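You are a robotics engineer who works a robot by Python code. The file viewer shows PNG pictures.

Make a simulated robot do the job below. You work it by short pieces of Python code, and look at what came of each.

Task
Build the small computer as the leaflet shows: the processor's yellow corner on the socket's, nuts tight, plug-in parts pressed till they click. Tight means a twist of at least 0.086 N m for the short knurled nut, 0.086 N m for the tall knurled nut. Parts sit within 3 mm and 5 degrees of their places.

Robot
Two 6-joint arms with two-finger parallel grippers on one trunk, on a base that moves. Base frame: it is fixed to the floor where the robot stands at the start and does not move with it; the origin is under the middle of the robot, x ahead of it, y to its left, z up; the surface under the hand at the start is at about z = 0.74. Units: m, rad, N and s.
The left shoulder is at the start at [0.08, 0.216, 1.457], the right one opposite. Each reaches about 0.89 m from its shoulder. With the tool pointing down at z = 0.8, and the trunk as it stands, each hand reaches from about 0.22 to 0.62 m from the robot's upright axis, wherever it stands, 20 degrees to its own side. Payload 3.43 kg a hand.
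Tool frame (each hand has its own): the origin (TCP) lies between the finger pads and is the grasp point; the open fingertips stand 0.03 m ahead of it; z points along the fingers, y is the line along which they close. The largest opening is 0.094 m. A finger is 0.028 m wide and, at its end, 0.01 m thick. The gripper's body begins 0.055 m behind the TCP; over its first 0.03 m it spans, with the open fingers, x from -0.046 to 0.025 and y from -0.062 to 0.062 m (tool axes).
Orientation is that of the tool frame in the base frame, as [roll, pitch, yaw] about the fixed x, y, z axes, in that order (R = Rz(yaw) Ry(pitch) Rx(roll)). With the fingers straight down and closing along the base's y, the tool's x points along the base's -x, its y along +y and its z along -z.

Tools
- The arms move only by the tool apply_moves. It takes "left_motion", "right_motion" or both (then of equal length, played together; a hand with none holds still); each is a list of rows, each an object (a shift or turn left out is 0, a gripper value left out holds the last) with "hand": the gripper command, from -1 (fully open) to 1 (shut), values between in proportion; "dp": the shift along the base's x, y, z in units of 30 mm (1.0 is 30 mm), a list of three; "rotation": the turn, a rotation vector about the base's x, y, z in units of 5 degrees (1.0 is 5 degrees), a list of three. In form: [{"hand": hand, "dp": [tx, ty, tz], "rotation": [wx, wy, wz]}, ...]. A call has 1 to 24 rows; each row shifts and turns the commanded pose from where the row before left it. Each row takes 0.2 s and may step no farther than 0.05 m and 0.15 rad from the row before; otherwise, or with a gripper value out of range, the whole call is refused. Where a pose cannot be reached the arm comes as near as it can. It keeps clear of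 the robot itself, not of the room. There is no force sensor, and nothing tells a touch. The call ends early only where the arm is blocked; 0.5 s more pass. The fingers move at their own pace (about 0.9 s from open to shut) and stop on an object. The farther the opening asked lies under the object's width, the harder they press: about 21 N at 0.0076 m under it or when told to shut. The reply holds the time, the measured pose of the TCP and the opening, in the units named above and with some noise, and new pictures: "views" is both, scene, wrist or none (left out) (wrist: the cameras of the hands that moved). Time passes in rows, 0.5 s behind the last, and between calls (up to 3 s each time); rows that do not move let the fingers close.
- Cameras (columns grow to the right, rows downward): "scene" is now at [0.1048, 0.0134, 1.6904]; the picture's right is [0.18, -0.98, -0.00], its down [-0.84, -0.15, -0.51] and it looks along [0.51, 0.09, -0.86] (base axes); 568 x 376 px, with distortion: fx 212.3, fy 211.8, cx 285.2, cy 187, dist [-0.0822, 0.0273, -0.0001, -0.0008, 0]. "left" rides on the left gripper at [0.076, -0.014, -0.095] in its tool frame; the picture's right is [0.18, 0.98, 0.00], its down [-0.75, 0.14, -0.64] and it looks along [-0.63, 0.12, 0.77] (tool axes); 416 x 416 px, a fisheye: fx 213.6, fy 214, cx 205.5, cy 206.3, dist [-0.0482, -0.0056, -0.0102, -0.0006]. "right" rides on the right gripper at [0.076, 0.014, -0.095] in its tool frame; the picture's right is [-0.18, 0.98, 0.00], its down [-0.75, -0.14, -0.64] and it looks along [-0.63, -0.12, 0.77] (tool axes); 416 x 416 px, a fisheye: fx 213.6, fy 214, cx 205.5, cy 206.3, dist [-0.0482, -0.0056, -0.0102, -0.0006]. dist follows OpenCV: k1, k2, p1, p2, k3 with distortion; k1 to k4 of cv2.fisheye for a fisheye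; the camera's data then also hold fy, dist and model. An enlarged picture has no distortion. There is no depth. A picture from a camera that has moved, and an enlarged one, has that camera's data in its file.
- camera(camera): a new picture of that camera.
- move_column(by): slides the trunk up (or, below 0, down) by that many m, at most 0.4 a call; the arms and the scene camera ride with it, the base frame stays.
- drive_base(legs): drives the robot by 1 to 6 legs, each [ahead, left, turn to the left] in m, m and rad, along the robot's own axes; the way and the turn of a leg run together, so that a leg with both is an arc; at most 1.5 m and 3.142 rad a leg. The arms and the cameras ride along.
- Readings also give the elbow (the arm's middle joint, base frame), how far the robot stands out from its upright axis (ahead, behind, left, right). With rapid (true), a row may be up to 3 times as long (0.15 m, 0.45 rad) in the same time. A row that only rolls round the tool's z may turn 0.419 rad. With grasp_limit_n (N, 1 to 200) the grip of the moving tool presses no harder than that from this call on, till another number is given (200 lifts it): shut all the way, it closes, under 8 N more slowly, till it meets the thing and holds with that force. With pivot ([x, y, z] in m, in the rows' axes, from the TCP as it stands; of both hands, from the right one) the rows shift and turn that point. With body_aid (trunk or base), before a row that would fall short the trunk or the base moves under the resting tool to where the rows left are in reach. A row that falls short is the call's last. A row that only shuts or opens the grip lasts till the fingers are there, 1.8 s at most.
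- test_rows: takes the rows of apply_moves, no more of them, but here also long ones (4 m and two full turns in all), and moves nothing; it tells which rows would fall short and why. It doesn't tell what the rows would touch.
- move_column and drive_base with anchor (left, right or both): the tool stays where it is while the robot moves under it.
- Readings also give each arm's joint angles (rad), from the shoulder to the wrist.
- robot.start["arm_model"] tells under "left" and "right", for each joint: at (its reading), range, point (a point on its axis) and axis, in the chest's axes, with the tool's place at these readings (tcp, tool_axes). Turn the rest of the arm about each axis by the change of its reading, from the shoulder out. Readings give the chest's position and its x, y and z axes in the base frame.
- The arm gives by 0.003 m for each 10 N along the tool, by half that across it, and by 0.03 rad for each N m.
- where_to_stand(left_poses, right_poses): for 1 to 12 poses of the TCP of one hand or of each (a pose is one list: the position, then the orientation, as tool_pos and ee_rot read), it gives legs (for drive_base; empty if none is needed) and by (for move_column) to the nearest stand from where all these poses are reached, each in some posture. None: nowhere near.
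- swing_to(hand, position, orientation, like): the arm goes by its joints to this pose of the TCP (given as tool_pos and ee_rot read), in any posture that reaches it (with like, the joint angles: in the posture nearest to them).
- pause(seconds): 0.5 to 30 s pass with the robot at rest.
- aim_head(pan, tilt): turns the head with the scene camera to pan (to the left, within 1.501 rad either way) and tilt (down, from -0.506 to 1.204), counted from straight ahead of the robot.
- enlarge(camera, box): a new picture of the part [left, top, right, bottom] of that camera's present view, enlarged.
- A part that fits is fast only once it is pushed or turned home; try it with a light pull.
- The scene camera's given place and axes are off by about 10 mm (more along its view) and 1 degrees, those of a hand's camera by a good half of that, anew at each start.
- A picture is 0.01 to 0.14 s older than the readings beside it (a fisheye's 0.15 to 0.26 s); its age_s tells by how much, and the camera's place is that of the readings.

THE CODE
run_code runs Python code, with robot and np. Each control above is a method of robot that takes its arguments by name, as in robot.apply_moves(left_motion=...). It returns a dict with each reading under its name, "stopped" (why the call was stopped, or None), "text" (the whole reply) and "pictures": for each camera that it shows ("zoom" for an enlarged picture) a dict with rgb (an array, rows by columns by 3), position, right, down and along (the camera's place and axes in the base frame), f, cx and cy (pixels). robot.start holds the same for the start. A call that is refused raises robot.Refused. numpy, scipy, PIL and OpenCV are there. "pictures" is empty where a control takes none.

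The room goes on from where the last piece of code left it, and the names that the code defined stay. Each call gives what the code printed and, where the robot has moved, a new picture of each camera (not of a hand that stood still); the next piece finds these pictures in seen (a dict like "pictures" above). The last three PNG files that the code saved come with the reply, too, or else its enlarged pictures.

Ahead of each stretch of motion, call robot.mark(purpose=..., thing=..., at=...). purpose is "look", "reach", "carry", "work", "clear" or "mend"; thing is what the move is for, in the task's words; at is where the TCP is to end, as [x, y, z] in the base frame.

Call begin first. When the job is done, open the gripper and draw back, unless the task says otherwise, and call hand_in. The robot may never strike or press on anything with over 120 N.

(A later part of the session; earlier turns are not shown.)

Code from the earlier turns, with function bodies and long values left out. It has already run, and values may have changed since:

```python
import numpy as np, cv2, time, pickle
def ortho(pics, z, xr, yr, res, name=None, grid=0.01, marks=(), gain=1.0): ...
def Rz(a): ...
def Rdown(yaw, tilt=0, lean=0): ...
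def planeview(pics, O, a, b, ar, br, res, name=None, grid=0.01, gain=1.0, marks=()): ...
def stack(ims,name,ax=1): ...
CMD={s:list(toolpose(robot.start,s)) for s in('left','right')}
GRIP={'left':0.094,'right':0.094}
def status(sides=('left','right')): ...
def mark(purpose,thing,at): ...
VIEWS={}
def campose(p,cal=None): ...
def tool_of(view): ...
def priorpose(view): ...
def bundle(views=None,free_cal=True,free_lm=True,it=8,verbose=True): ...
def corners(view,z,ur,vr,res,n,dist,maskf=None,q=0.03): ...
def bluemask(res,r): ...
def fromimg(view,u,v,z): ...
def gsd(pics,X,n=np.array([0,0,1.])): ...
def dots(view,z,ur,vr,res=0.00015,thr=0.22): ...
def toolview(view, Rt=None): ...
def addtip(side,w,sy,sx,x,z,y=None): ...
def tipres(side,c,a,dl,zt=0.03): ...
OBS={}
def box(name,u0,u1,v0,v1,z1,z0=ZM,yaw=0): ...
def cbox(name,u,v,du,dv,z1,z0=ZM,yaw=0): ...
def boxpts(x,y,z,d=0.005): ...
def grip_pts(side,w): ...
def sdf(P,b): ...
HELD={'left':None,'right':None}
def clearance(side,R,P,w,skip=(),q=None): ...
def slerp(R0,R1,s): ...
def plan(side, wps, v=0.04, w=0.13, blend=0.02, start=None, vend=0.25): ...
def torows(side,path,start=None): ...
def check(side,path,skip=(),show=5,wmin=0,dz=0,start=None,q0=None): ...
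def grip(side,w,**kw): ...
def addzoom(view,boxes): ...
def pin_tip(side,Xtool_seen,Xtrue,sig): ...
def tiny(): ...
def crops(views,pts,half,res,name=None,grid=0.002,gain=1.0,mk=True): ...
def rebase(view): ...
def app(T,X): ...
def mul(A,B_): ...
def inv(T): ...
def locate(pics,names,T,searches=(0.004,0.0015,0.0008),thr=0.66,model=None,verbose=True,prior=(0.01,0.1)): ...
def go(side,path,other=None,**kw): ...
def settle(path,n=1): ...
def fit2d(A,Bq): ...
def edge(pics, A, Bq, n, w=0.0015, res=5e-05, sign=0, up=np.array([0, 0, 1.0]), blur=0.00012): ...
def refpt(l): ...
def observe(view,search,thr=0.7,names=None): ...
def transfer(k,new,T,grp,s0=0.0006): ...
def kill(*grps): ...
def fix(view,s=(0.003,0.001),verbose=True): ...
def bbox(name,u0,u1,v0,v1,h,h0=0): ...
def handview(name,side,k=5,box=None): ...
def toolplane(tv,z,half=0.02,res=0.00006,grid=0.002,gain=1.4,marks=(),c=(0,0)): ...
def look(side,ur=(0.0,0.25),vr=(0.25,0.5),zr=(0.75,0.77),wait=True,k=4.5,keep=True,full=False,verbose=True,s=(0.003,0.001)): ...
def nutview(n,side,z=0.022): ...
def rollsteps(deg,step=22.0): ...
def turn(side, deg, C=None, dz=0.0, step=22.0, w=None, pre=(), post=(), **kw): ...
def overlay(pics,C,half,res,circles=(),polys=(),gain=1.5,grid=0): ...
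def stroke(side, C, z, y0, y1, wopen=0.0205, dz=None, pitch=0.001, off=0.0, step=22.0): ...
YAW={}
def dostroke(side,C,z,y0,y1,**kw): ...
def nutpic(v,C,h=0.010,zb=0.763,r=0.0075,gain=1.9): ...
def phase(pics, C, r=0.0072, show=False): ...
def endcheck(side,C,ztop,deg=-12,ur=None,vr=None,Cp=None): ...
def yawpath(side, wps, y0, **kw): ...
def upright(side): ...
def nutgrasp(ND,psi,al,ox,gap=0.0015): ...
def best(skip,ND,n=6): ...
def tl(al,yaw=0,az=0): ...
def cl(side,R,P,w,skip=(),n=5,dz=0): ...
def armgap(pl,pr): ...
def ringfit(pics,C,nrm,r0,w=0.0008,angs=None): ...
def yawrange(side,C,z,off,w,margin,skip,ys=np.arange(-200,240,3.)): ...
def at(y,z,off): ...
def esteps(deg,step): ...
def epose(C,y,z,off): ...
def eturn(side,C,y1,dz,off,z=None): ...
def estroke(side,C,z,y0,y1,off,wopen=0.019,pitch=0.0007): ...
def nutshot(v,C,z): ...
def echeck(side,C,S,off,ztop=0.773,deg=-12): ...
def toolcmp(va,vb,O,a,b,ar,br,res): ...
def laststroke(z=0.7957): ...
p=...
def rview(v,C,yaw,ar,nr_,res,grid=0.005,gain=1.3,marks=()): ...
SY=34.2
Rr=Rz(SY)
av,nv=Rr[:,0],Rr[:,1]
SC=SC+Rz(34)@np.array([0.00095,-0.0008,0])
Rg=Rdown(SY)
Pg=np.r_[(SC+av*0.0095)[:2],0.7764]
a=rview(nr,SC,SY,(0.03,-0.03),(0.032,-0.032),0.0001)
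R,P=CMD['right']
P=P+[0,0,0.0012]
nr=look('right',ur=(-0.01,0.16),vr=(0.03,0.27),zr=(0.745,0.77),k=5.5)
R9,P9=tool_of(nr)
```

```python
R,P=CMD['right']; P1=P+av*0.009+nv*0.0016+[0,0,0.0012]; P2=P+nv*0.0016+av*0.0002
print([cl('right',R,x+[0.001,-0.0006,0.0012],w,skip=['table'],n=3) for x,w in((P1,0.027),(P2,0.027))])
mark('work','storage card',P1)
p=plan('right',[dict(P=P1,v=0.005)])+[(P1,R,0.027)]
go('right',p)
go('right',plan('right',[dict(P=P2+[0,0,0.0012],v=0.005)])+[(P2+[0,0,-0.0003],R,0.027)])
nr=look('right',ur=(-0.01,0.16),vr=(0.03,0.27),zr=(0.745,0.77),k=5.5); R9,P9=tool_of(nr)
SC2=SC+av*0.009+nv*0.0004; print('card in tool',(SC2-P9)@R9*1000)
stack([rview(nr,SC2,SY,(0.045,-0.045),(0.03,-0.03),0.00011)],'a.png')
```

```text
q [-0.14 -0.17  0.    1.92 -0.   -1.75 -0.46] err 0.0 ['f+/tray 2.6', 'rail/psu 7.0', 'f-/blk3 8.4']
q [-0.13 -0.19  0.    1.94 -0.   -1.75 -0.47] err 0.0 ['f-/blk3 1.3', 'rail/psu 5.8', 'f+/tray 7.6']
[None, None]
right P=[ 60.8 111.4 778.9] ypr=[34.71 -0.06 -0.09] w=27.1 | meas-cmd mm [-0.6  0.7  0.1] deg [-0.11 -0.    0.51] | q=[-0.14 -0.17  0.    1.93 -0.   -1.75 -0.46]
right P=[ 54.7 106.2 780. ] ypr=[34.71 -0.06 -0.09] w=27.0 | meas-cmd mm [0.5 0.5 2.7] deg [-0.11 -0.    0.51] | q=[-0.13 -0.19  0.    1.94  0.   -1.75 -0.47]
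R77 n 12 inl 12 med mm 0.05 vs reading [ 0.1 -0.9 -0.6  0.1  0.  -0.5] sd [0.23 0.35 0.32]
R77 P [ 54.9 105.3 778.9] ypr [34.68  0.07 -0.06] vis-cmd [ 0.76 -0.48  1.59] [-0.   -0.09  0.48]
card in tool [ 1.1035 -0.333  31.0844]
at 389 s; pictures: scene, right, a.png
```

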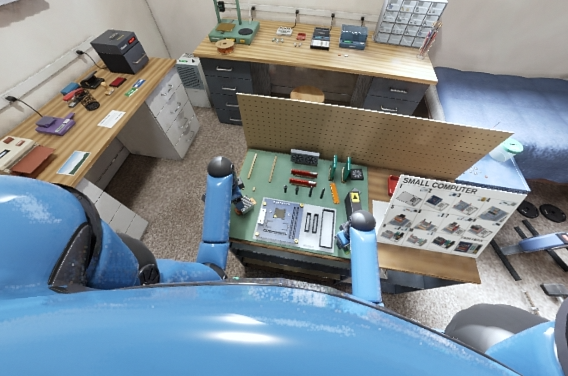

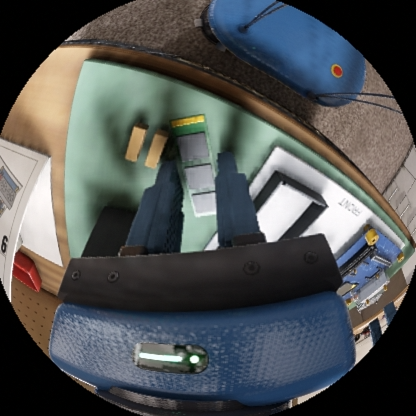

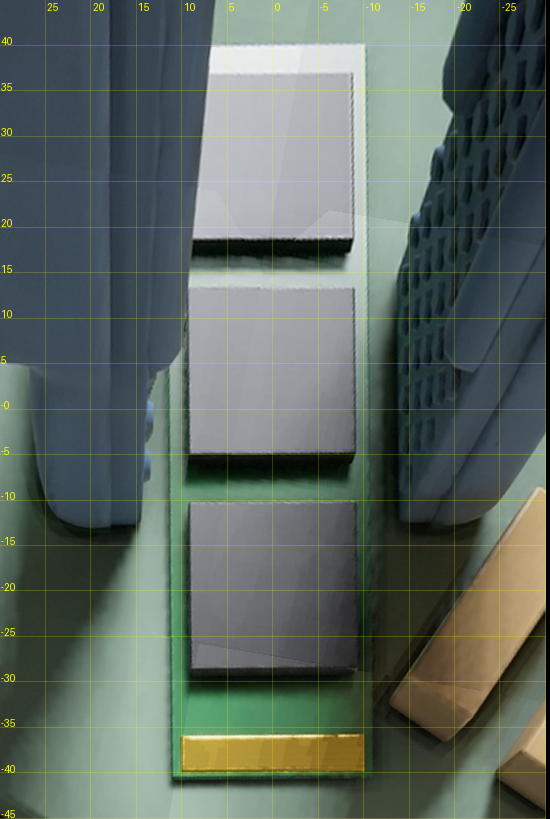

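```python
R,P=CMD['right']; go('right',[(P+[0,0,0.0004],R,0.027),(P+[0,0,0.0004],R,0.0)])
Rv,Pv=tool_of(nr); CMD['right']=[Rv,Pv-[0,0,0.0006]]
ssd_in=np.array([0.0013,0,0.0321]); HELD['right']=boxpts((-0.04,0.04),(-0.011,0.011),(-0.0027,0))+ssd_in
FS=np.array([0.0797,0.3763,0.763])
box('ssdfL',0.0655,0.094,0.3967,0.4195,0.766,0.763); box('ssdfR',0.0655,0.094,0.333,0.3564,0.766,0.763)
cbox('pinL',0.0797,0.4226,0.003,0.003,0.775,0.763); cbox('pinR',0.0797,0.3298,0.003,0.003,0.775,0.763)
R,P=CMD['right']; Rt=Rdown(90.2); Pt=FS+[0,0,0.006]-Rt@ssd_in
p=settle(plan('right',[dict(P=P+[0,0,0.012],v=0.008,b=0.004),dict(P=P+[-0.002,0.01,0.045],v=0.02,b=0.015),dict(P=Pt+[0,-0.02,0.026],R=Rt,b=0.015),dict(P=Pt+[0,0,0.012],v=0.015,b=0.005),dict(P=Pt,v=0.008)],v=0.03))
check('right',p,wmin=0.021); armgap([(CMD['left'][1],CMD['left'][0],0.075)],p)
mark('carry','storage card',Pt-[0,0,0.006])
go('right',p); YAW['right']=90.2
nr=look('right',ur=(0.02,0.19),vr=(0.24,0.44),zr=(0.76,0.775),k=5.5); R9,P9=tool_of(nr)
Cc=P9+R9@(ssd_in-[0,0,0.001]); print(Cc)
stack([rview(nr,Cc,90,(0.048,-0.048),(0.02,-0.02),0.0001,grid=0.005),rview(nr,FS+[0,0,0.003],90,(0.048,-0.052),(0.02,-0.02),0.0001,grid=0.005)],'a.png')
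```

```text
right P=[ 54.7 106.3 780. ] ypr=[34.71  0.06 -0.09] w=21.2 | meas-cmd mm [0.5 0.6 2.3] deg [-0.04 -0.1   0.51] | q=[-0.13 -0.2   0.    1.94  0.   -1.75 -0.48]
rows 18 unreached [] q end [-0.78  0.23  0.    1.53  0.   -1.76 -0.79] min q4 1.53 min q6 -1.90
 clear: ['held/blk3 1.6@0', 'held/table 2.5@0', 'held/ssdfR 3.0@16', 'held/ssdfL 3.0@16', 'held/tray 3.7@0']
arm gap 60 mm at row 14
right P=[ 79.9 378.5 800.7] ypr=[89.77 -0.11  0.32] w=21.2 | meas-cmd mm [ 0.2  0.9 -0.4] deg [-0.11  0.32 -0.43] | q=[-0.78  0.23  0.    1.53  0.   -1.77 -0.78]
R78 n 13 inl 13 med mm 0.04 vs reading [ 0.8  0.8 -0.   0.5 -0.2  0.2] sd [0.13 0.12 0.12]
R78 P [ 80.5 378.2 800.3] ypr [89.81 -0.01  0.25] vis-cmd [ 0.77  0.55 -0.76] [-0.01  0.25 -0.39]
[0.0803 0.3768 0.7692]
at 394 s; pictures: scene, right, a.png
```

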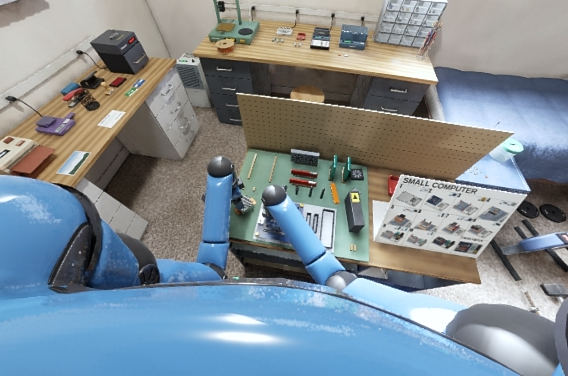

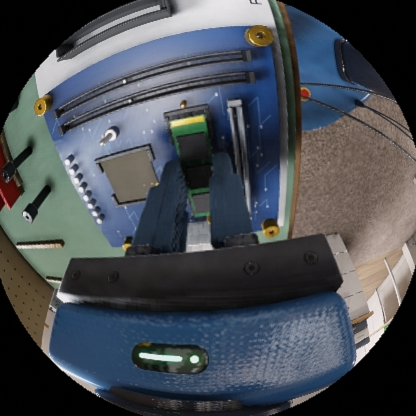

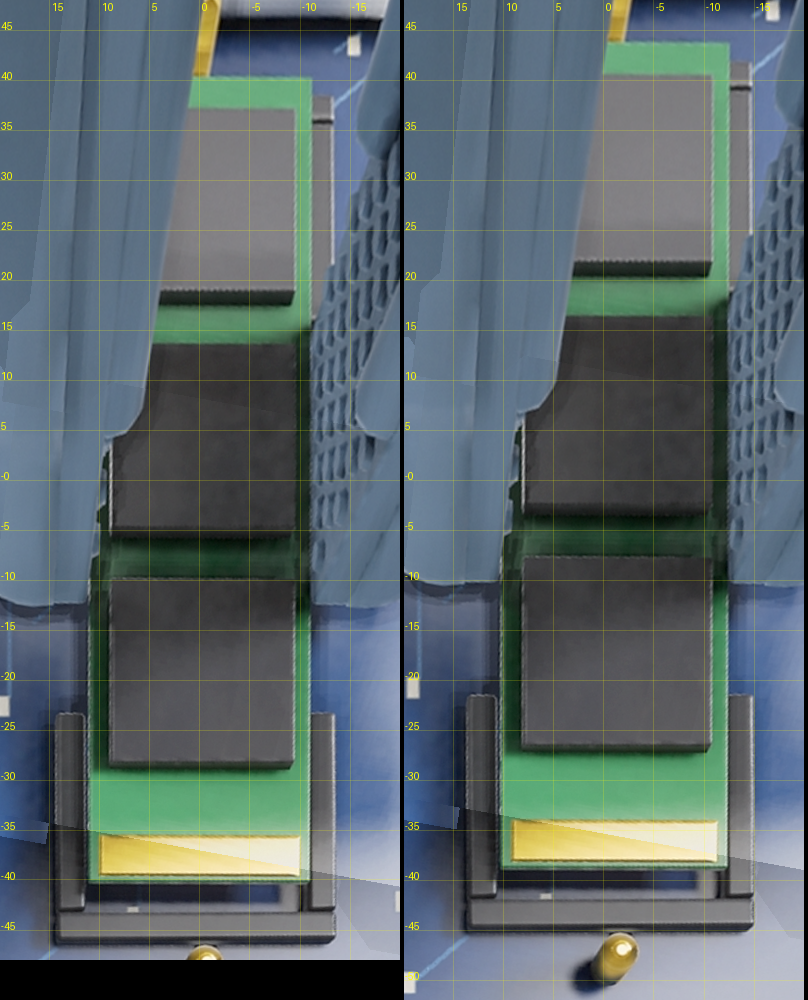

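```python
rebase(nr); FS=np.array([0.0801,0.3749,0.763]); ssd_in=np.array([0.0012,0,0.0321])
R,P=CMD['right']; Rt=Rz(0.15)@R; Pt=FS+[0,0,0.004]-Rt@ssd_in
go('right',plan('right',[dict(P=Pt,R=Rt,v=0.003)]))
nr=look('right',ur=(0.02,0.19),vr=(0.27,0.44),zr=(0.76,0.775),k=5.5); R9,P9=tool_of(nr); err=P9+R9@ssd_in-FS; print('card - place',err*1000)
if np.abs(err[:2]).max()<0.0006:
    R,P=CMD['right']; Pt=P-np.r_[err[:2]*0.7,err[2]+0.0005]
    go('right',plan('right',[dict(P=np.r_[Pt[:2],P[2]-0.0005],v=0.002,b=0.0002),dict(P=Pt,v=0.002)]))
    nr=look('right',ur=(0.02,0.19),vr=(0.27,0.44),zr=(0.76,0.775),k=5.5); R9,P9=tool_of(nr); err=P9+R9@ssd_in-FS; print('card - place',err*1000)
stack([rview(nr,FS+[0,0,0.002],90.15,(0.048,-0.05),(0.02,-0.02),0.0001,grid=0.005)],'a.png')
```

```text
rebase right P [ 80.5 378.2 800.3] ypr [89.81 -0.01  0.25] shift mm [ 0.8  0.6 -0.8] deg [-0.01  0.25 -0.39]
right P=[ 78.7 376.9 799. ] ypr=[90.4  -0.17  0.38] w=21.2 | meas-cmd mm [-1.6  0.8 -0.1] deg [-0.16  0.13  0.44] | q=[-0.78  0.22  0.    1.54  0.   -1.76 -0.79]
R79 n 13 inl 13 med mm 0.04 vs reading [ 1.2  0.2  0.2  0.4 -0.3 -0.6] sd [0.13 0.12 0.11]
R79 P [ 79.5 376.2 798.8] ypr [90.33 -0.03  0.31] vis-cmd [-0.74  0.13 -0.26] [-0.02  0.06  0.37]
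card - place [-0.7628  0.1138  3.7379]
at 396 s; pictures: scene, a.png
```

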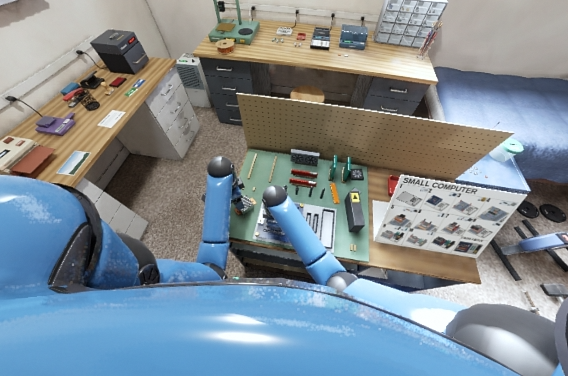

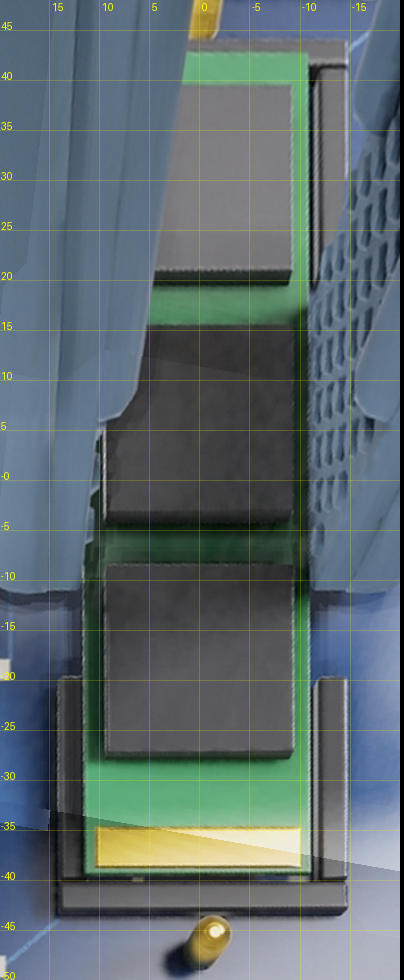

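```python
R,P=CMD['right']; P1=P+[0.0007,-0.0001,-0.0003]
go('right',[(P1,R,0.0)])
nr=look('right',ur=(0.02,0.19),vr=(0.27,0.44),zr=(0.76,0.775),k=5.5); R9,P9=tool_of(nr); err=P9+R9@ssd_in-FS; print('card - place',err*1000)
if np.abs(err[:2]).max()<0.00045:
    R,P=CMD['right']; Pt=P-np.r_[0,0,err[2]+0.0006]
    go('right',plan('right',[dict(P=Pt,v=0.002)]))
    nr=look('right',ur=(0.02,0.19),vr=(0.27,0.44),zr=(0.76,0.775),k=5.5); R9,P9=tool_of(nr); err=P9+R9@ssd_in-FS; print('card - place',err*1000)
stack([rview(nr,FS+[0,0,0.001],90.15,(0.048,-0.05),(0.02,-0.02),0.00011,grid=0.005)],'a.png')
```

```text
right P=[ 79.7 377.4 799.2] ypr=[90.4  -0.17  0.38] w=21.2 | meas-cmd mm [-1.2  1.4  0.4] deg [-0.16  0.13  0.44] | q=[-0.78  0.22  0.    1.53  0.   -1.76 -0.79]
R80 n 13 inl 13 med mm 0.05 vs reading [ 1.3  0.1 -0.1  0.4 -0.7 -0.8] sd [0.13 0.12 0.11]
R80 P [ 80.6 376.5 798.6] ypr [90.33 -0.03  0.33] vis-cmd [-0.29  0.47 -0.21] [-0.02  0.08  0.37]
card - place [0.3698 0.3552 3.486 ]
right P=[ 79.  375.6 794.9] ypr=[90.4  -0.17  0.26] w=21.2 | meas-cmd mm [-2.  -0.4  0.2] deg [-0.16  0.01  0.44] | q=[-0.78  0.22  0.    1.52  0.   -1.75 -0.79]
R81 n 13 inl 13 med mm 0.06 vs reading [ 1.5  0.4  0.2  0.8 -0.7 -0.7] sd [0.13 0.12 0.11]
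R81 P [ 80.1 376.2 794.8] ypr [90.27 -0.04  0.21] vis-cmd [-0.79  0.2   0.12] [-0.03 -0.04  0.31]
card - place [-0.0645  0.0791 -0.2696]
at 398 s; pictures: scene, right, a.png
```

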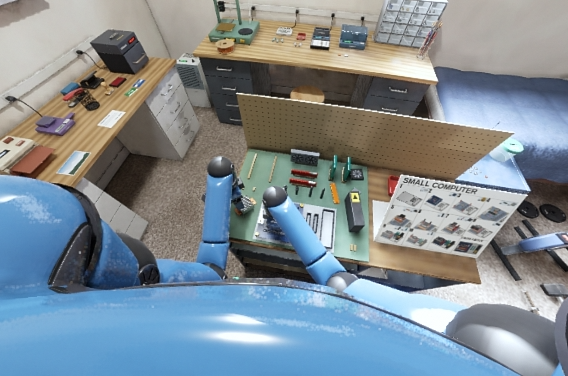

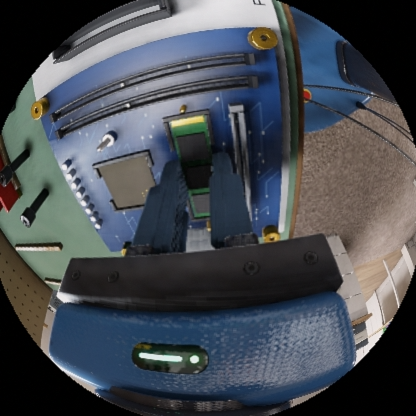

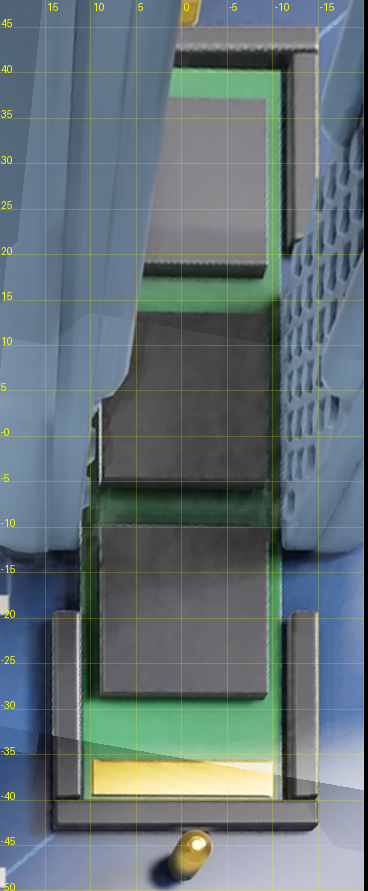

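```python
ims=[ortho(VIEWS[v],0.7518,(0.265,0.335),(0.025,0.095),0.00014,grid=0.005,gain=1.2) for v in('R2','R1','L41')]
ims2=[ortho(VIEWS[v],0.768,(0.10,0.17),(0.34,0.41),0.00014,grid=0.005,gain=1.3) for v in(nr,'L22','L8')]
stack([np.concatenate(ims,1),np.concatenate(ims2,1)],'a.png',0)
for v in('R2','R1','L41',nr,'L22','L8'): print(v,np.round(campose(VIEWS[v][0])[1]*1000))
```

```text
R2 [ 244.   79. 1007.]
R1 [ 243.   80. 1137.]
L41 [229. 161. 923.]
R81 [ 63. 302. 890.]
L22 [154. 368. 895.]
L8 [ 17. 426. 885.]
at 398 s; pictures: a.png
```

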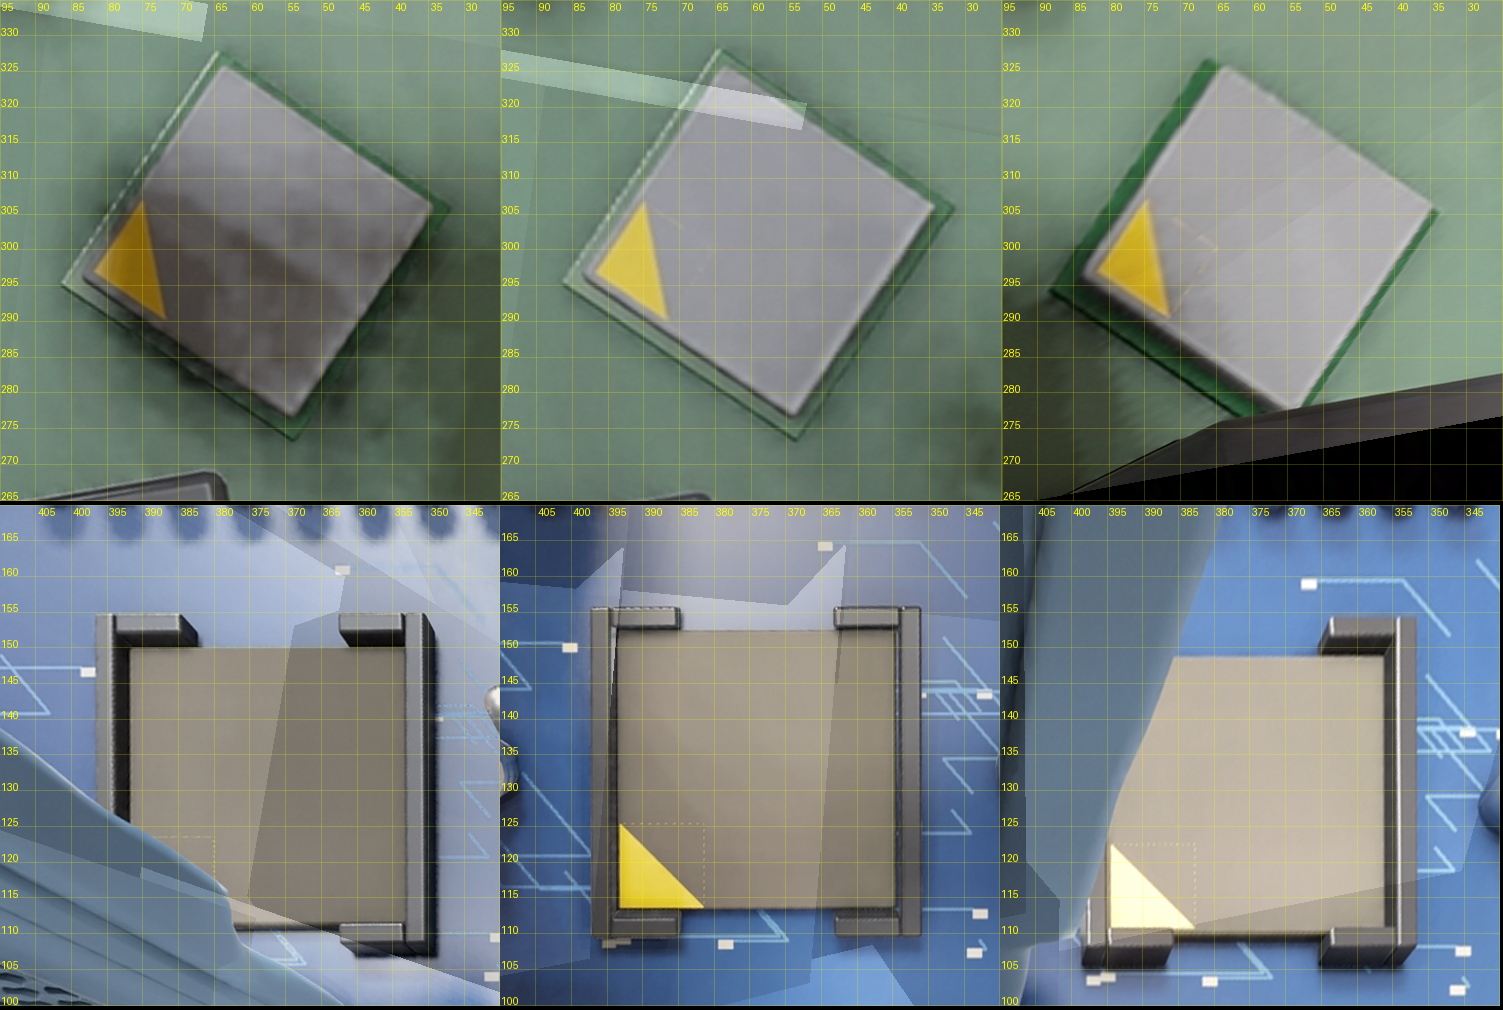

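```python
rebase(nr); HELD['right']=None; box('ssd',0.069,0.091,0.335,0.415,0.7657,0.763)
CC=np.array([0.301,0.0588,0.7518]); CY_=-34.1; cbox('cpu',*CC[:2],0.04,0.04,0.7518,yaw=CY_)
cbox('psu',0.1815,0.078,0.153,0.042,0.828,yaw=9.3)
R,P=CMD['right']; Rg=Rdown(CY_); Pg=np.r_[CC[:2],0.7468+0.0317+0.0019]; GRIP['right']=0.026
p=[(P,R,0.026)]+settle(plan('right',[dict(P=P+[0,0,0.035],v=0.018,b=0.015),dict(P=[0.16,0.24,0.868],R=tl(3,45,20),b=0.04),dict(P=[0.285,0.09,0.885],R=Rdown(-25),w=0.05,b=0.025),dict(P=Pg+[0,0,0.07],R=Rg,b=0.015),dict(P=Pg+[0,0,0.018],v=0.02)],v=0.04,w=0.14))
check('right',p,show=7); cl('right',Rg,Pg,0.05,skip=['table'])
```

```text
rebase right P [ 80.1 376.2 794.8] ypr [90.27 -0.04  0.21] shift mm [-0.8  0.2  0.1] deg [-0.03 -0.04  0.31]
rows 24 unreached [] q end [ 0.02  0.52  0.    1.08 -0.   -1.6   0.58] min q4 1.08 min q6 -1.94
 clear: ['f-/board 1.7@0', 'f+/board 1.9@0', 'f+/ssd 1.9@0', 'f-/ssd 2.0@0', 'f+/slotG 2.5@0', 'f+/ssdfR 5.7@0', 'f-/ssdfR 5.8@0']
q [ 0.02  0.53  0.    1.01 -0.   -1.54  0.58] err 0.0 ['f+/cpu 5.0', 'f-/cpu 5.0', 'rail/psu 16.5', 'body/psu 19.3', 'rail/drvR 20.3']
at 398 s; pictures: none, as the robot has not moved
```

```python
mark('reach','processor',Pg)
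go('right',p); YAW['right']=CY_
nr=look('right',ur=(0.2,0.44),vr=(0.0,0.2),zr=(0.747,0.77),k=5.5)
ns=look('scene',ur=(0.0,0.3),vr=(0.25,0.6),wait=False)
stack([rview(nr,CC,CY_,(0.026,-0.026),(0.026,-0.026),0.00008,grid=0.005),ortho(VIEWS[ns],0.765,(0.01,0.2),(0.27,0.47),0.0003,grid=0)],'a.png')
```

```text
right P=[299.9  59.6 799.1] ypr=[-34.17  -0.    -0.38] w=50.1 | meas-cmd mm [-1.1  0.8  0.7] deg [-0.31  0.21 -0.07] | q=[ 0.02  0.51  0.    1.09 -0.   -1.61  0.58]
R82 n 9 inl 9 med mm 0.11 vs reading [ 0.5 -0.3 -0.4  0.6  0.7  1.3] sd [0.12 0.12 0.13]
R82 P [300.8  58.7 798.2] ypr [-34.16   0.02  -0.41] vis-cmd [-0.23 -0.12 -0.23] [-0.35  0.22 -0.06]
S83 n 7 inl 7 med mm 0.56 vs reading [ 0.4  0.2 -0.1  0.4 -0.5 -0.1] sd [0.24 0.23 0.28]
at 405 s; pictures: scene, right, a.png
```

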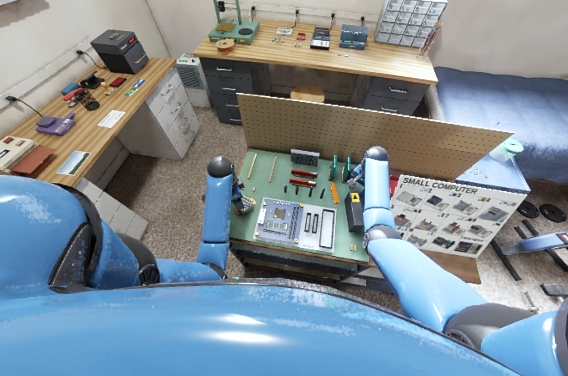

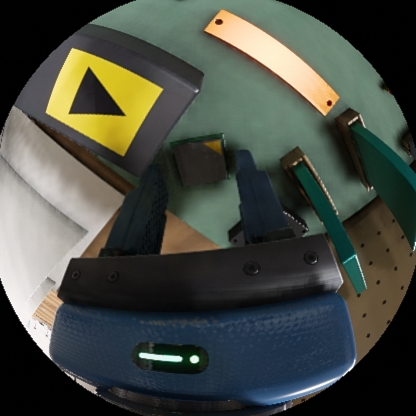

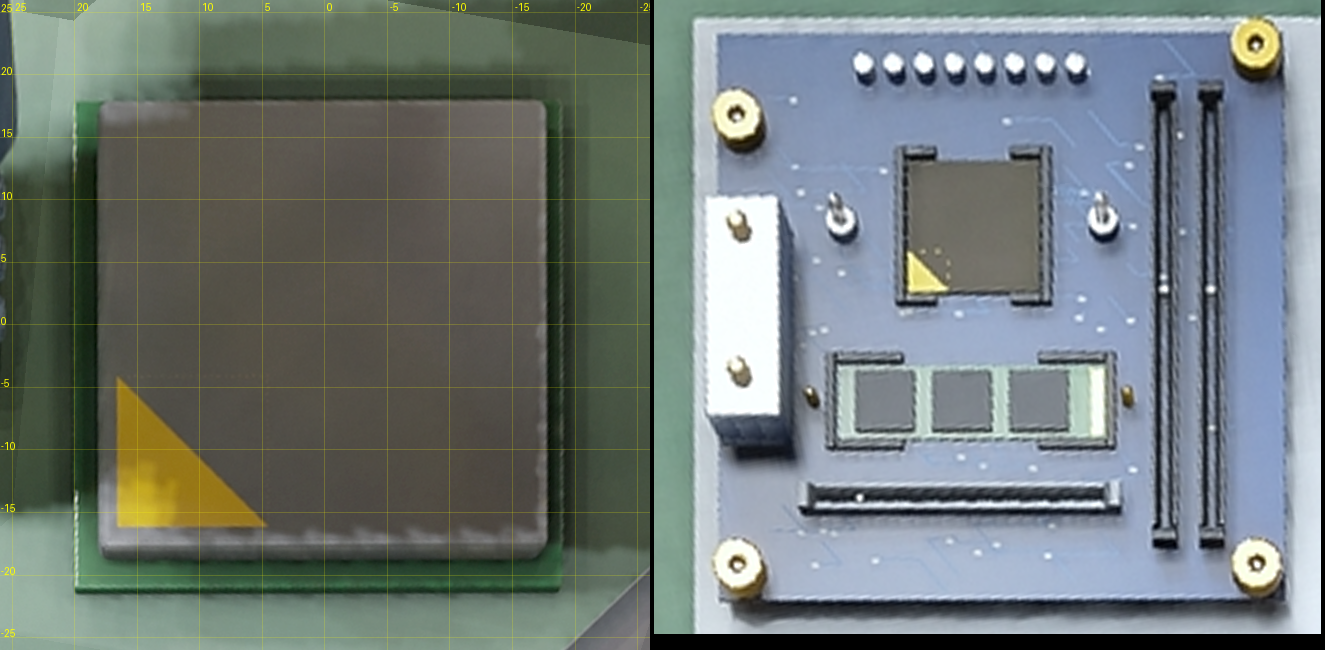

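```python
rebase(nr); CC=CC+Rz(CY_)@np.array([0.00025,0.00015,0])
Rg=Rdown(CY_,0,0.25); Pg=np.r_[CC[:2],0.7805]
p=plan('right',[dict(P=Pg+[0,0,0.008],R=Rg,v=0.008,b=0.002,w=0.046),dict(P=Pg,v=0.005)]); p.append((Pg,Rg,0.0))
go('right',p); kill('cputri'); del OBS['cpu']
nr=look('right',ur=(0.2,0.44),vr=(0.0,0.2),zr=(0.747,0.77),k=5.5); R9,P9=tool_of(nr); zt=P9[2]-0.7518; print('lid top in tool',zt)
tv=toolview(nr); stack([toolplane(tv,zt,half=0.026,res=0.00008,grid=0.005,gain=1.6)],'a.png')
```

```text
rebase right P [300.8  58.7 798.2] ypr [-34.16   0.02  -0.41] shift mm [-0.2 -0.1 -0.2] deg [-0.35  0.22 -0.06]
right P=[300.6  59.  780.7] ypr=[-34.29  -0.11   0.26] w=35.0 | meas-cmd mm [-0.7  0.3  0.2] deg [ 0.08  0.09 -0.19] | q=[ 0.02  0.52  0.    1.02  0.   -1.54  0.58]
R84 n 7 inl 7 med mm 0.12 vs reading [ 1.  -0.3 -0.1  0.1  0.   1.3] sd [0.12 0.12 0.11]
R84 P [302.   58.6 780.6] ypr [-34.18  -0.06   0.24] vis-cmd [ 0.69 -0.21  0.1 ] [ 0.02  0.05 -0.08]
lid top in tool 0.028801277326292007
at 407 s; pictures: scene, right, a.png
```

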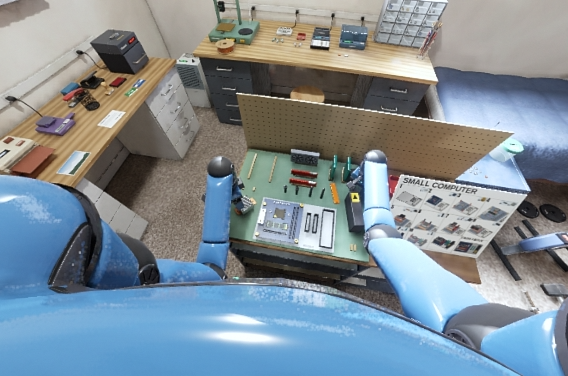

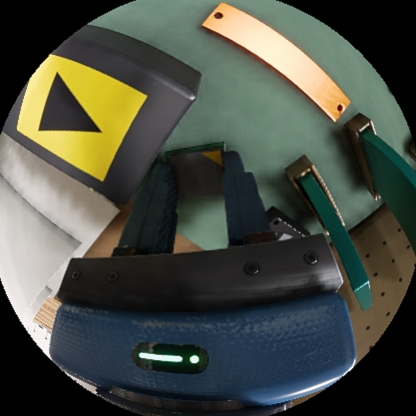

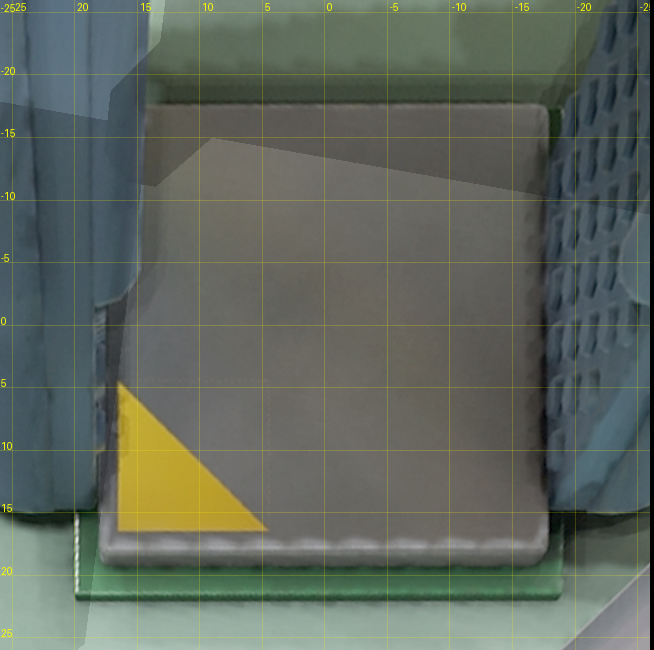

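```python
import inspect
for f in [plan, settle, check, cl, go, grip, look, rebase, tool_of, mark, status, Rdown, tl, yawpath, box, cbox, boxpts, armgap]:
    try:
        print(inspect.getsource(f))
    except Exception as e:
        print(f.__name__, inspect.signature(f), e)
print(list(OBS.keys()))
status()
tiny()
```

```text
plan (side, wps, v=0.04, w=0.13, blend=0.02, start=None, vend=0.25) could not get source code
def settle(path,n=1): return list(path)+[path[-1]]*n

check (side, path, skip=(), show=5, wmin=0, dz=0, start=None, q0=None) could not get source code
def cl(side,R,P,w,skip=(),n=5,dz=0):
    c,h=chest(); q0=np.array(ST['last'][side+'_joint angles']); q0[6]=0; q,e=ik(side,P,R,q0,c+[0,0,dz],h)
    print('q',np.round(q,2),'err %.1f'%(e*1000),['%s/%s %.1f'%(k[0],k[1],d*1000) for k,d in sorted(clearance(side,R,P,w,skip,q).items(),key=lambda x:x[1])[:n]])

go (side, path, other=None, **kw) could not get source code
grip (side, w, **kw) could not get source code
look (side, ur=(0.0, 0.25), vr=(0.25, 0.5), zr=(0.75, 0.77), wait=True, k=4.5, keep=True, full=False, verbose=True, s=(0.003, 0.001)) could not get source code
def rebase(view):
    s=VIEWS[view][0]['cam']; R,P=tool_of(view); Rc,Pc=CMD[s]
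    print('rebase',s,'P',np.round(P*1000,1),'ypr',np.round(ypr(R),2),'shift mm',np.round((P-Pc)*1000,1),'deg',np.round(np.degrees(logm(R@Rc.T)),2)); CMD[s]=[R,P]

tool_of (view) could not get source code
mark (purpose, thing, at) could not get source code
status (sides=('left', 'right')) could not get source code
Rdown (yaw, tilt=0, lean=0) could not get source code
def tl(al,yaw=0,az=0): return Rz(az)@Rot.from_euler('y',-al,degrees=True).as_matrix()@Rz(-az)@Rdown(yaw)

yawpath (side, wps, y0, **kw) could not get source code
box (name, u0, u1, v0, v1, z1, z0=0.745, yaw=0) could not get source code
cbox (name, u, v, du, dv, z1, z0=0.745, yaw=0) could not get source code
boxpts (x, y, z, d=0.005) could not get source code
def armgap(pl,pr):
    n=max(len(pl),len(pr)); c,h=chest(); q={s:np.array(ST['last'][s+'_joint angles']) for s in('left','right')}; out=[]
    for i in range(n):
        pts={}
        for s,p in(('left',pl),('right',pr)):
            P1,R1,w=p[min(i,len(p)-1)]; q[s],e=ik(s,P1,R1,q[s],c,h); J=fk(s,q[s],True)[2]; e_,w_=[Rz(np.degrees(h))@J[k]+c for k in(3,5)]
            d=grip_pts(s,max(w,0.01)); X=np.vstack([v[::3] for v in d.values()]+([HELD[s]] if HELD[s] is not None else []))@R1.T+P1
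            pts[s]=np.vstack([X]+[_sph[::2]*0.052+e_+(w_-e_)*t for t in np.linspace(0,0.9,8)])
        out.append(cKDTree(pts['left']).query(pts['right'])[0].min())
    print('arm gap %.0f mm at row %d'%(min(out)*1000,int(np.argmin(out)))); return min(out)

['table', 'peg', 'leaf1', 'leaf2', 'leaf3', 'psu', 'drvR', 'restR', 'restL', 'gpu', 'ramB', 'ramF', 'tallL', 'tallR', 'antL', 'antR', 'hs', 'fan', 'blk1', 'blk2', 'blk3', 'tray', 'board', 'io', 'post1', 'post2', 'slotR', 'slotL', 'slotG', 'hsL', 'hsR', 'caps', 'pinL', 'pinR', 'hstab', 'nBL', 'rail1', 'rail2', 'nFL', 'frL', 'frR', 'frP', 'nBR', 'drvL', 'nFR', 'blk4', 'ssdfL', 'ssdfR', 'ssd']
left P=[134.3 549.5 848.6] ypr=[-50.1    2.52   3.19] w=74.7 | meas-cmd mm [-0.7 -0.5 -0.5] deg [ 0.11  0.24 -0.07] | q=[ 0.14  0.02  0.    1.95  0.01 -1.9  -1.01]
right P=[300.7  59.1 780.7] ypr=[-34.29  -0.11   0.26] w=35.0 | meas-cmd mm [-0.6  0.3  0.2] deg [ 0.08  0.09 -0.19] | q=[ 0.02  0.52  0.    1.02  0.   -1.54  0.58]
at 407 s; pictures: t.png
```

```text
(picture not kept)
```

```python
import glob,re,os
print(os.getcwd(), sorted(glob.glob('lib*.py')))
src={}
for i in range(1,19):
    fn='lib%d.py'%i
    if os.path.exists(fn):
        t=open(fn).read()
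        for m in re.finditer(r'^def (\w+)\(.*?(?=^\S|\Z)',t,flags=re.S|re.M):
            pass
        lines=t.split('\n'); cur=None
        for L in lines:
            if L.startswith('def '):
                cur=re.match(r'def (\w+)',L).group(1); src[cur]=L+'\n'
            elif cur and (L.startswith(' ') or L==''):
                src[cur]+=L+'\n'
            else: cur=None
print(list(src.keys()))
for n in ['plan','check','clearance','grip_pts','go','grip','look','tool_of','mark','Rdown','yawpath','box','cbox','boxpts']:
    print(src.get(n))
tiny()
```

```text
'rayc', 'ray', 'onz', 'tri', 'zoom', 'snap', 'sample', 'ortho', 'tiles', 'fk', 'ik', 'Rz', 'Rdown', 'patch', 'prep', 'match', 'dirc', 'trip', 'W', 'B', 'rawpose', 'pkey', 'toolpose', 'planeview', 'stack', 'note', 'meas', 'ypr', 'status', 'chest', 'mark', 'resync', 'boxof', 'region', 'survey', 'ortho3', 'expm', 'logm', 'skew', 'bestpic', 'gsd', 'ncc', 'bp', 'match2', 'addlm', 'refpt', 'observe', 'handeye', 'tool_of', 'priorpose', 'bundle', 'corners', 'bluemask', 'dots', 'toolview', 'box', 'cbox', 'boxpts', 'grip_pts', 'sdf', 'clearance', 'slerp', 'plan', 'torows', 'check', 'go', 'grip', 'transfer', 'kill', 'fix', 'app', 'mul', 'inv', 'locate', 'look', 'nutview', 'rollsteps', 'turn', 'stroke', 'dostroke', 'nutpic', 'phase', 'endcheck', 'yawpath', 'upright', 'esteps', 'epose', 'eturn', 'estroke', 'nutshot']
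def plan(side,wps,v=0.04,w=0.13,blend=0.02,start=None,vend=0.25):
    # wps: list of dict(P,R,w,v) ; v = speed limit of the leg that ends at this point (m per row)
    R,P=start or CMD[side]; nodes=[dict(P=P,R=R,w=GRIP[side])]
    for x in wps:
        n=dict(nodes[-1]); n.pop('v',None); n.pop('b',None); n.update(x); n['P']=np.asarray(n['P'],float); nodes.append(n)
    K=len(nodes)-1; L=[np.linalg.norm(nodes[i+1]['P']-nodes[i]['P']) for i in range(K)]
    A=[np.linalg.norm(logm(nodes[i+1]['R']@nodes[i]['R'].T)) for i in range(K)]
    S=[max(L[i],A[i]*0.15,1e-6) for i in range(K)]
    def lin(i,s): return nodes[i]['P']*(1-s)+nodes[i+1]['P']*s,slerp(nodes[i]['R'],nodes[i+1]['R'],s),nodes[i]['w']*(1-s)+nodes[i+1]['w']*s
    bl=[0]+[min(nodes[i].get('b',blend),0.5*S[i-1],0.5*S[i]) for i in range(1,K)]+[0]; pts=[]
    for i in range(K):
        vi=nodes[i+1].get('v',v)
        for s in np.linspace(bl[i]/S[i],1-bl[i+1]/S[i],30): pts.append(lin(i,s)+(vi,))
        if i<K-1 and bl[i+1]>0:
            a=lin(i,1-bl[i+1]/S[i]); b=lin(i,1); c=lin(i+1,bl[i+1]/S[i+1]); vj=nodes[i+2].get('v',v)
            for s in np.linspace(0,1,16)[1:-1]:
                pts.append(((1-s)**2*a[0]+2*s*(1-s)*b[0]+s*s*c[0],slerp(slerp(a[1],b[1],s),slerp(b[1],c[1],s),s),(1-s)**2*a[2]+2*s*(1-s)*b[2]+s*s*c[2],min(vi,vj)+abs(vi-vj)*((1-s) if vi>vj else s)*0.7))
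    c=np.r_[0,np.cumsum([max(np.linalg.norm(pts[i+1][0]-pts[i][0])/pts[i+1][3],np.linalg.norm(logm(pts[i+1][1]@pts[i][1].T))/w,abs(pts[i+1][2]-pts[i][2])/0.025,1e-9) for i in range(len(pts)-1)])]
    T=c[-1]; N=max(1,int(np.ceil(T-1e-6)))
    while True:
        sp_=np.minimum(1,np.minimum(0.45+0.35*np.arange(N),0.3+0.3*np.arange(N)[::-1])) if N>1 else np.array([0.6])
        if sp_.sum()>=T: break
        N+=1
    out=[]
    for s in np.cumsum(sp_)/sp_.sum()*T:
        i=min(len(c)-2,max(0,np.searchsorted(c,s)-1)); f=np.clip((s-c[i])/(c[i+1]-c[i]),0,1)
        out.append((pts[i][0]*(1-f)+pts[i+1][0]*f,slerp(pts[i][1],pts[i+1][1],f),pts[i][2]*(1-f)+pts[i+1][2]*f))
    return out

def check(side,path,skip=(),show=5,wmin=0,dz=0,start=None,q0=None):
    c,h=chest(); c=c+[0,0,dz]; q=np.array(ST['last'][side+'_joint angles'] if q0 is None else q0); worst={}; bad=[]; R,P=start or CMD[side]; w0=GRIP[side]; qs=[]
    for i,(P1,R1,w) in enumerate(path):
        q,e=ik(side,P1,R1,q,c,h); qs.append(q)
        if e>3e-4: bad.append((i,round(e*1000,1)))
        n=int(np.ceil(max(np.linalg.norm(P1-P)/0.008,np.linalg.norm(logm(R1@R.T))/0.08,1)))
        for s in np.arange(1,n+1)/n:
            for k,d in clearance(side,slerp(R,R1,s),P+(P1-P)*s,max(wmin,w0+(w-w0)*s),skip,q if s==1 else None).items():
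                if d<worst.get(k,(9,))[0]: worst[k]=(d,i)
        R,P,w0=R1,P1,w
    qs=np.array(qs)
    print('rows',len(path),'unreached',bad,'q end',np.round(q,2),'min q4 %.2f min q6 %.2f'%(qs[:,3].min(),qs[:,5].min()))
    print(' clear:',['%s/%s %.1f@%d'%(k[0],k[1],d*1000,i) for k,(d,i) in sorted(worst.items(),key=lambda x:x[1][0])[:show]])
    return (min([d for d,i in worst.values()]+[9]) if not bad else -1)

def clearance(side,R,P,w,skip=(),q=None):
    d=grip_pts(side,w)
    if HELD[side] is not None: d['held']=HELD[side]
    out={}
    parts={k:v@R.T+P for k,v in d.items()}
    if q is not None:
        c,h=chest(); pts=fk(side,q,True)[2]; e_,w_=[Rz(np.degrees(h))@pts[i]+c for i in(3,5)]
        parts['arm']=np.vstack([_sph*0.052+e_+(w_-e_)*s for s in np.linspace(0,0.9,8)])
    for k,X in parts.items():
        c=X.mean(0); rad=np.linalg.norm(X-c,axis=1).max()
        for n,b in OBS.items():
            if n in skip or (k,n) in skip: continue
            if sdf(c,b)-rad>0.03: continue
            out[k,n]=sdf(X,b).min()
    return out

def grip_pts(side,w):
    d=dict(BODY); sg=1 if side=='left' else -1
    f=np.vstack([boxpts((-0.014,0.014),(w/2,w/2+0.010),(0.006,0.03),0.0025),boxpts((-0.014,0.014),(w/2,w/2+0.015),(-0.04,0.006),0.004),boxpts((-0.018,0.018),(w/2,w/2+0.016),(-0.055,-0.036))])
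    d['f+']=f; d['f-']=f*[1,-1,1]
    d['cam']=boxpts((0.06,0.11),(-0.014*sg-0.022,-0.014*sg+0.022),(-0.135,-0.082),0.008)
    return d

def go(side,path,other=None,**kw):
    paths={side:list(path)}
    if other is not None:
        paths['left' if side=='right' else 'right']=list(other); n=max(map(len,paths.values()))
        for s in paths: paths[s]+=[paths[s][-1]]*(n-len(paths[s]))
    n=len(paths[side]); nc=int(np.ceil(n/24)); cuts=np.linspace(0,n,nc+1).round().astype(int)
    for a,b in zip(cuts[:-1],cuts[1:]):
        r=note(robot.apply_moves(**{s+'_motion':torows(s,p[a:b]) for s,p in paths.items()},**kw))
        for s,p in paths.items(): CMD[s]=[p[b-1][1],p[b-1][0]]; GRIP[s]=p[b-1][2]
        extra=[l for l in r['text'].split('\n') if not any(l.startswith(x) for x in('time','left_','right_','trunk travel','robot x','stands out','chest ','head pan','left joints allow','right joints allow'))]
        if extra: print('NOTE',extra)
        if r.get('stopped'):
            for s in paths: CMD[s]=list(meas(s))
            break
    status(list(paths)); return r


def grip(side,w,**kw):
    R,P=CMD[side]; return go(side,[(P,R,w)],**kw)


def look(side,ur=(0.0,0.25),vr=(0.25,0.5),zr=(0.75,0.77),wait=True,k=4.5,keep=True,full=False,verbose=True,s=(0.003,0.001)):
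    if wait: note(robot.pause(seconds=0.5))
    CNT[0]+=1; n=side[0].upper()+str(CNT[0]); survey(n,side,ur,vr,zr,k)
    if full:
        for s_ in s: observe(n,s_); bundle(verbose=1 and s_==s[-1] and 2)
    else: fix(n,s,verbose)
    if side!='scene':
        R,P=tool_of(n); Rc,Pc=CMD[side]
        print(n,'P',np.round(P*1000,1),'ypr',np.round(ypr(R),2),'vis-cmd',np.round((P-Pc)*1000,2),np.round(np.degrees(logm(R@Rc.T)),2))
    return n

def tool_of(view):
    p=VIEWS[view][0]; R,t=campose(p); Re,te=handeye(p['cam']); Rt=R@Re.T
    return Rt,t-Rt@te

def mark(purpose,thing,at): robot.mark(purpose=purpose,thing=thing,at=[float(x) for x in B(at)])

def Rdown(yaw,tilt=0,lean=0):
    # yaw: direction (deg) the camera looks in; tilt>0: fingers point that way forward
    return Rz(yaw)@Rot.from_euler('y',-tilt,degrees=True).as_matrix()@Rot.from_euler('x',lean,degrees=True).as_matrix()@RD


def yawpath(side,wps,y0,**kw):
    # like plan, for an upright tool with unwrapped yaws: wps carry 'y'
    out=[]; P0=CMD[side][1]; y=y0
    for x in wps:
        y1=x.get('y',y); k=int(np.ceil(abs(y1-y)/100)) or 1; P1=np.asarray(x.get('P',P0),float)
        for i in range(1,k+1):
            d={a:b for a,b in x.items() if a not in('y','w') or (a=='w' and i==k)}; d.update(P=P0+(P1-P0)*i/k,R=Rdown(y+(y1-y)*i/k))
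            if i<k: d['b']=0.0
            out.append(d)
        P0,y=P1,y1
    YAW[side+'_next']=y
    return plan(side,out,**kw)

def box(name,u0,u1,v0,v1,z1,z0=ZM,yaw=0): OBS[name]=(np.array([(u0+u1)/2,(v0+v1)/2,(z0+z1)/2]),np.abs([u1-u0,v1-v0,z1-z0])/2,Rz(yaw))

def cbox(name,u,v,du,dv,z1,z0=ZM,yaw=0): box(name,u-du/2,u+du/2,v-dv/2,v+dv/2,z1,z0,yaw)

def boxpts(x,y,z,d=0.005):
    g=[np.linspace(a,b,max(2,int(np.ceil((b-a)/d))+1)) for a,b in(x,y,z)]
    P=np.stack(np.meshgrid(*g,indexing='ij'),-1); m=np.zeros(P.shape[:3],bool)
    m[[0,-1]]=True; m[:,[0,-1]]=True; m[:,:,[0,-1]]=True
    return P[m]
at 407 s; pictures: t.png
```

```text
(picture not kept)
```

```python
rebase('R84')
HELD['right']=boxpts((-0.0198,0.0198),(-0.0198,0.0198),(0.0288,0.0338),0.004)
SOC=np.array([0.1325,0.3743])
R0,P0=CMD['right']
Rs=Rdown(0.2)
hov=np.array([SOC[0]+0.0002,SOC[1],0.809])
path=plan('right',[dict(P=P0+[0,0,0.025],v=0.02,b=0.012),dict(P=[0.290,0.105,0.868],R=Rdown(-28),b=0.03),dict(P=[0.165,0.31,0.868],R=Rdown(-3),b=0.03),dict(P=[SOC[0],SOC[1],0.845],R=Rs,b=0.015),dict(P=hov,v=0.018)])
path=settle(path)
check('right',path,wmin=0.035,show=8)
armgap([(CMD['left'][1],CMD['left'][0],GRIP['left'])],[(p,r,0.035) for p,r,w in path])
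print(GRIP)
tiny()
```

```text
rebase right P [302.   58.6 780.6] ypr [-34.18  -0.06   0.24] shift mm [ 0.7 -0.2  0.1] deg [ 0.02  0.05 -0.08]
rows 16 unreached [] q end [-0.7   0.34  0.    1.4   0.   -1.74  0.7 ] min q4 1.04 min q6 -1.93
 clear: ['held/psu 2.8@4', 'held/table 4.1@0', 'f-/psu 5.0@3', 'f-/hsR 7.6@14', 'f-/table 7.9@0', 'f+/table 8.1@0', 'f+/hsL 9.4@13', 'held/board 12.2@14']
arm gap 60 mm at row 14
{'left': np.float64(0.075), 'right': 0.0}
at 407 s; pictures: t.png
```

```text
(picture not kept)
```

```python
path=plan('right',[dict(P=P0+[0,0,0.02],v=0.02,b=0.01),dict(P=[0.304,0.066,0.878],R=Rdown(-31),b=0.028),dict(P=[0.175,0.30,0.870],R=Rdown(-4),b=0.03),dict(P=[SOC[0],SOC[1],0.848],R=Rs,b=0.018),dict(P=hov,v=0.018)])
path=settle(path)
m=check('right',path,wmin=0.035,show=8,skip=('table',))
if m>0.007:
    mark('carry','processor',hov)
    go('right',path)
    nr=look('right')
    nl=look('left',wait=False)
tiny()
```

```text
rows 17 unreached [] q end [-0.7   0.34  0.    1.4   0.   -1.74  0.7 ] min q4 1.04 min q6 -1.93
 clear: ['f-/hsR 7.6@15', 'f+/hsL 9.4@14', 'held/psu 11.5@3', 'held/board 12.2@15', 'held/hsR 15.3@15', 'f+/board 16.0@15', 'f-/board 16.0@15', 'held/hsL 17.1@14']
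right P=[130.7 374.1 808.4] ypr=[ 0.09 -0.06  0.32] w=35.0 | meas-cmd mm [-2.  -0.2 -0.6] deg [ 0.32  0.06 -0.11] | q=[-0.7   0.33  0.    1.42  0.   -1.74  0.7 ]
R85 n 23 inl 22 med mm 0.04 vs reading [ 0.7  0.   0.2  0.2  0.  -0.7] sd [0.12 0.1  0.08]
R85 P [131.9 374.  808.1] ypr [-0.02 -0.1   0.3 ] vis-cmd [-0.77 -0.31 -0.85] [ 0.3   0.1  -0.22]
L86 n 15 inl 14 med mm 0.08 vs reading [ 1.1  0.4 -0.1 -0.2 -0.3 -0.7] sd [0.23 0.19 0.2 ]
L86 P [135.2 550.2 848.9] ypr [-50.09   2.64   3.23] vis-cmd [ 0.3   0.17 -0.17] [ 0.05  0.13 -0.05]
at 412 s; pictures: scene, right, t.png
```

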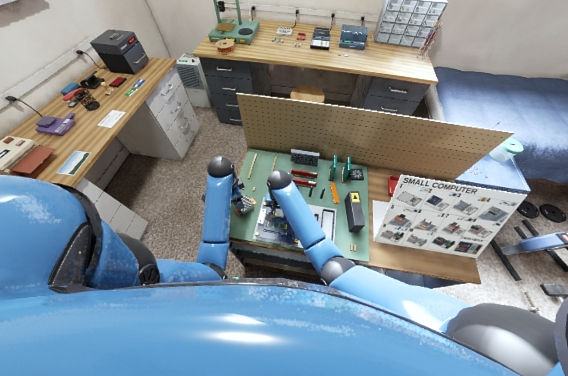

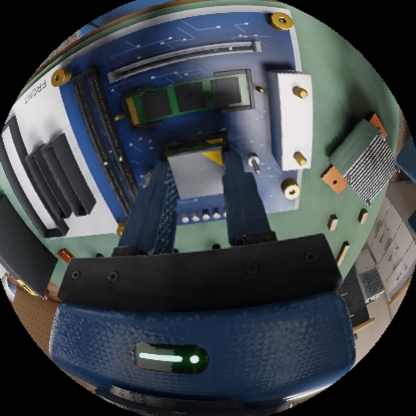

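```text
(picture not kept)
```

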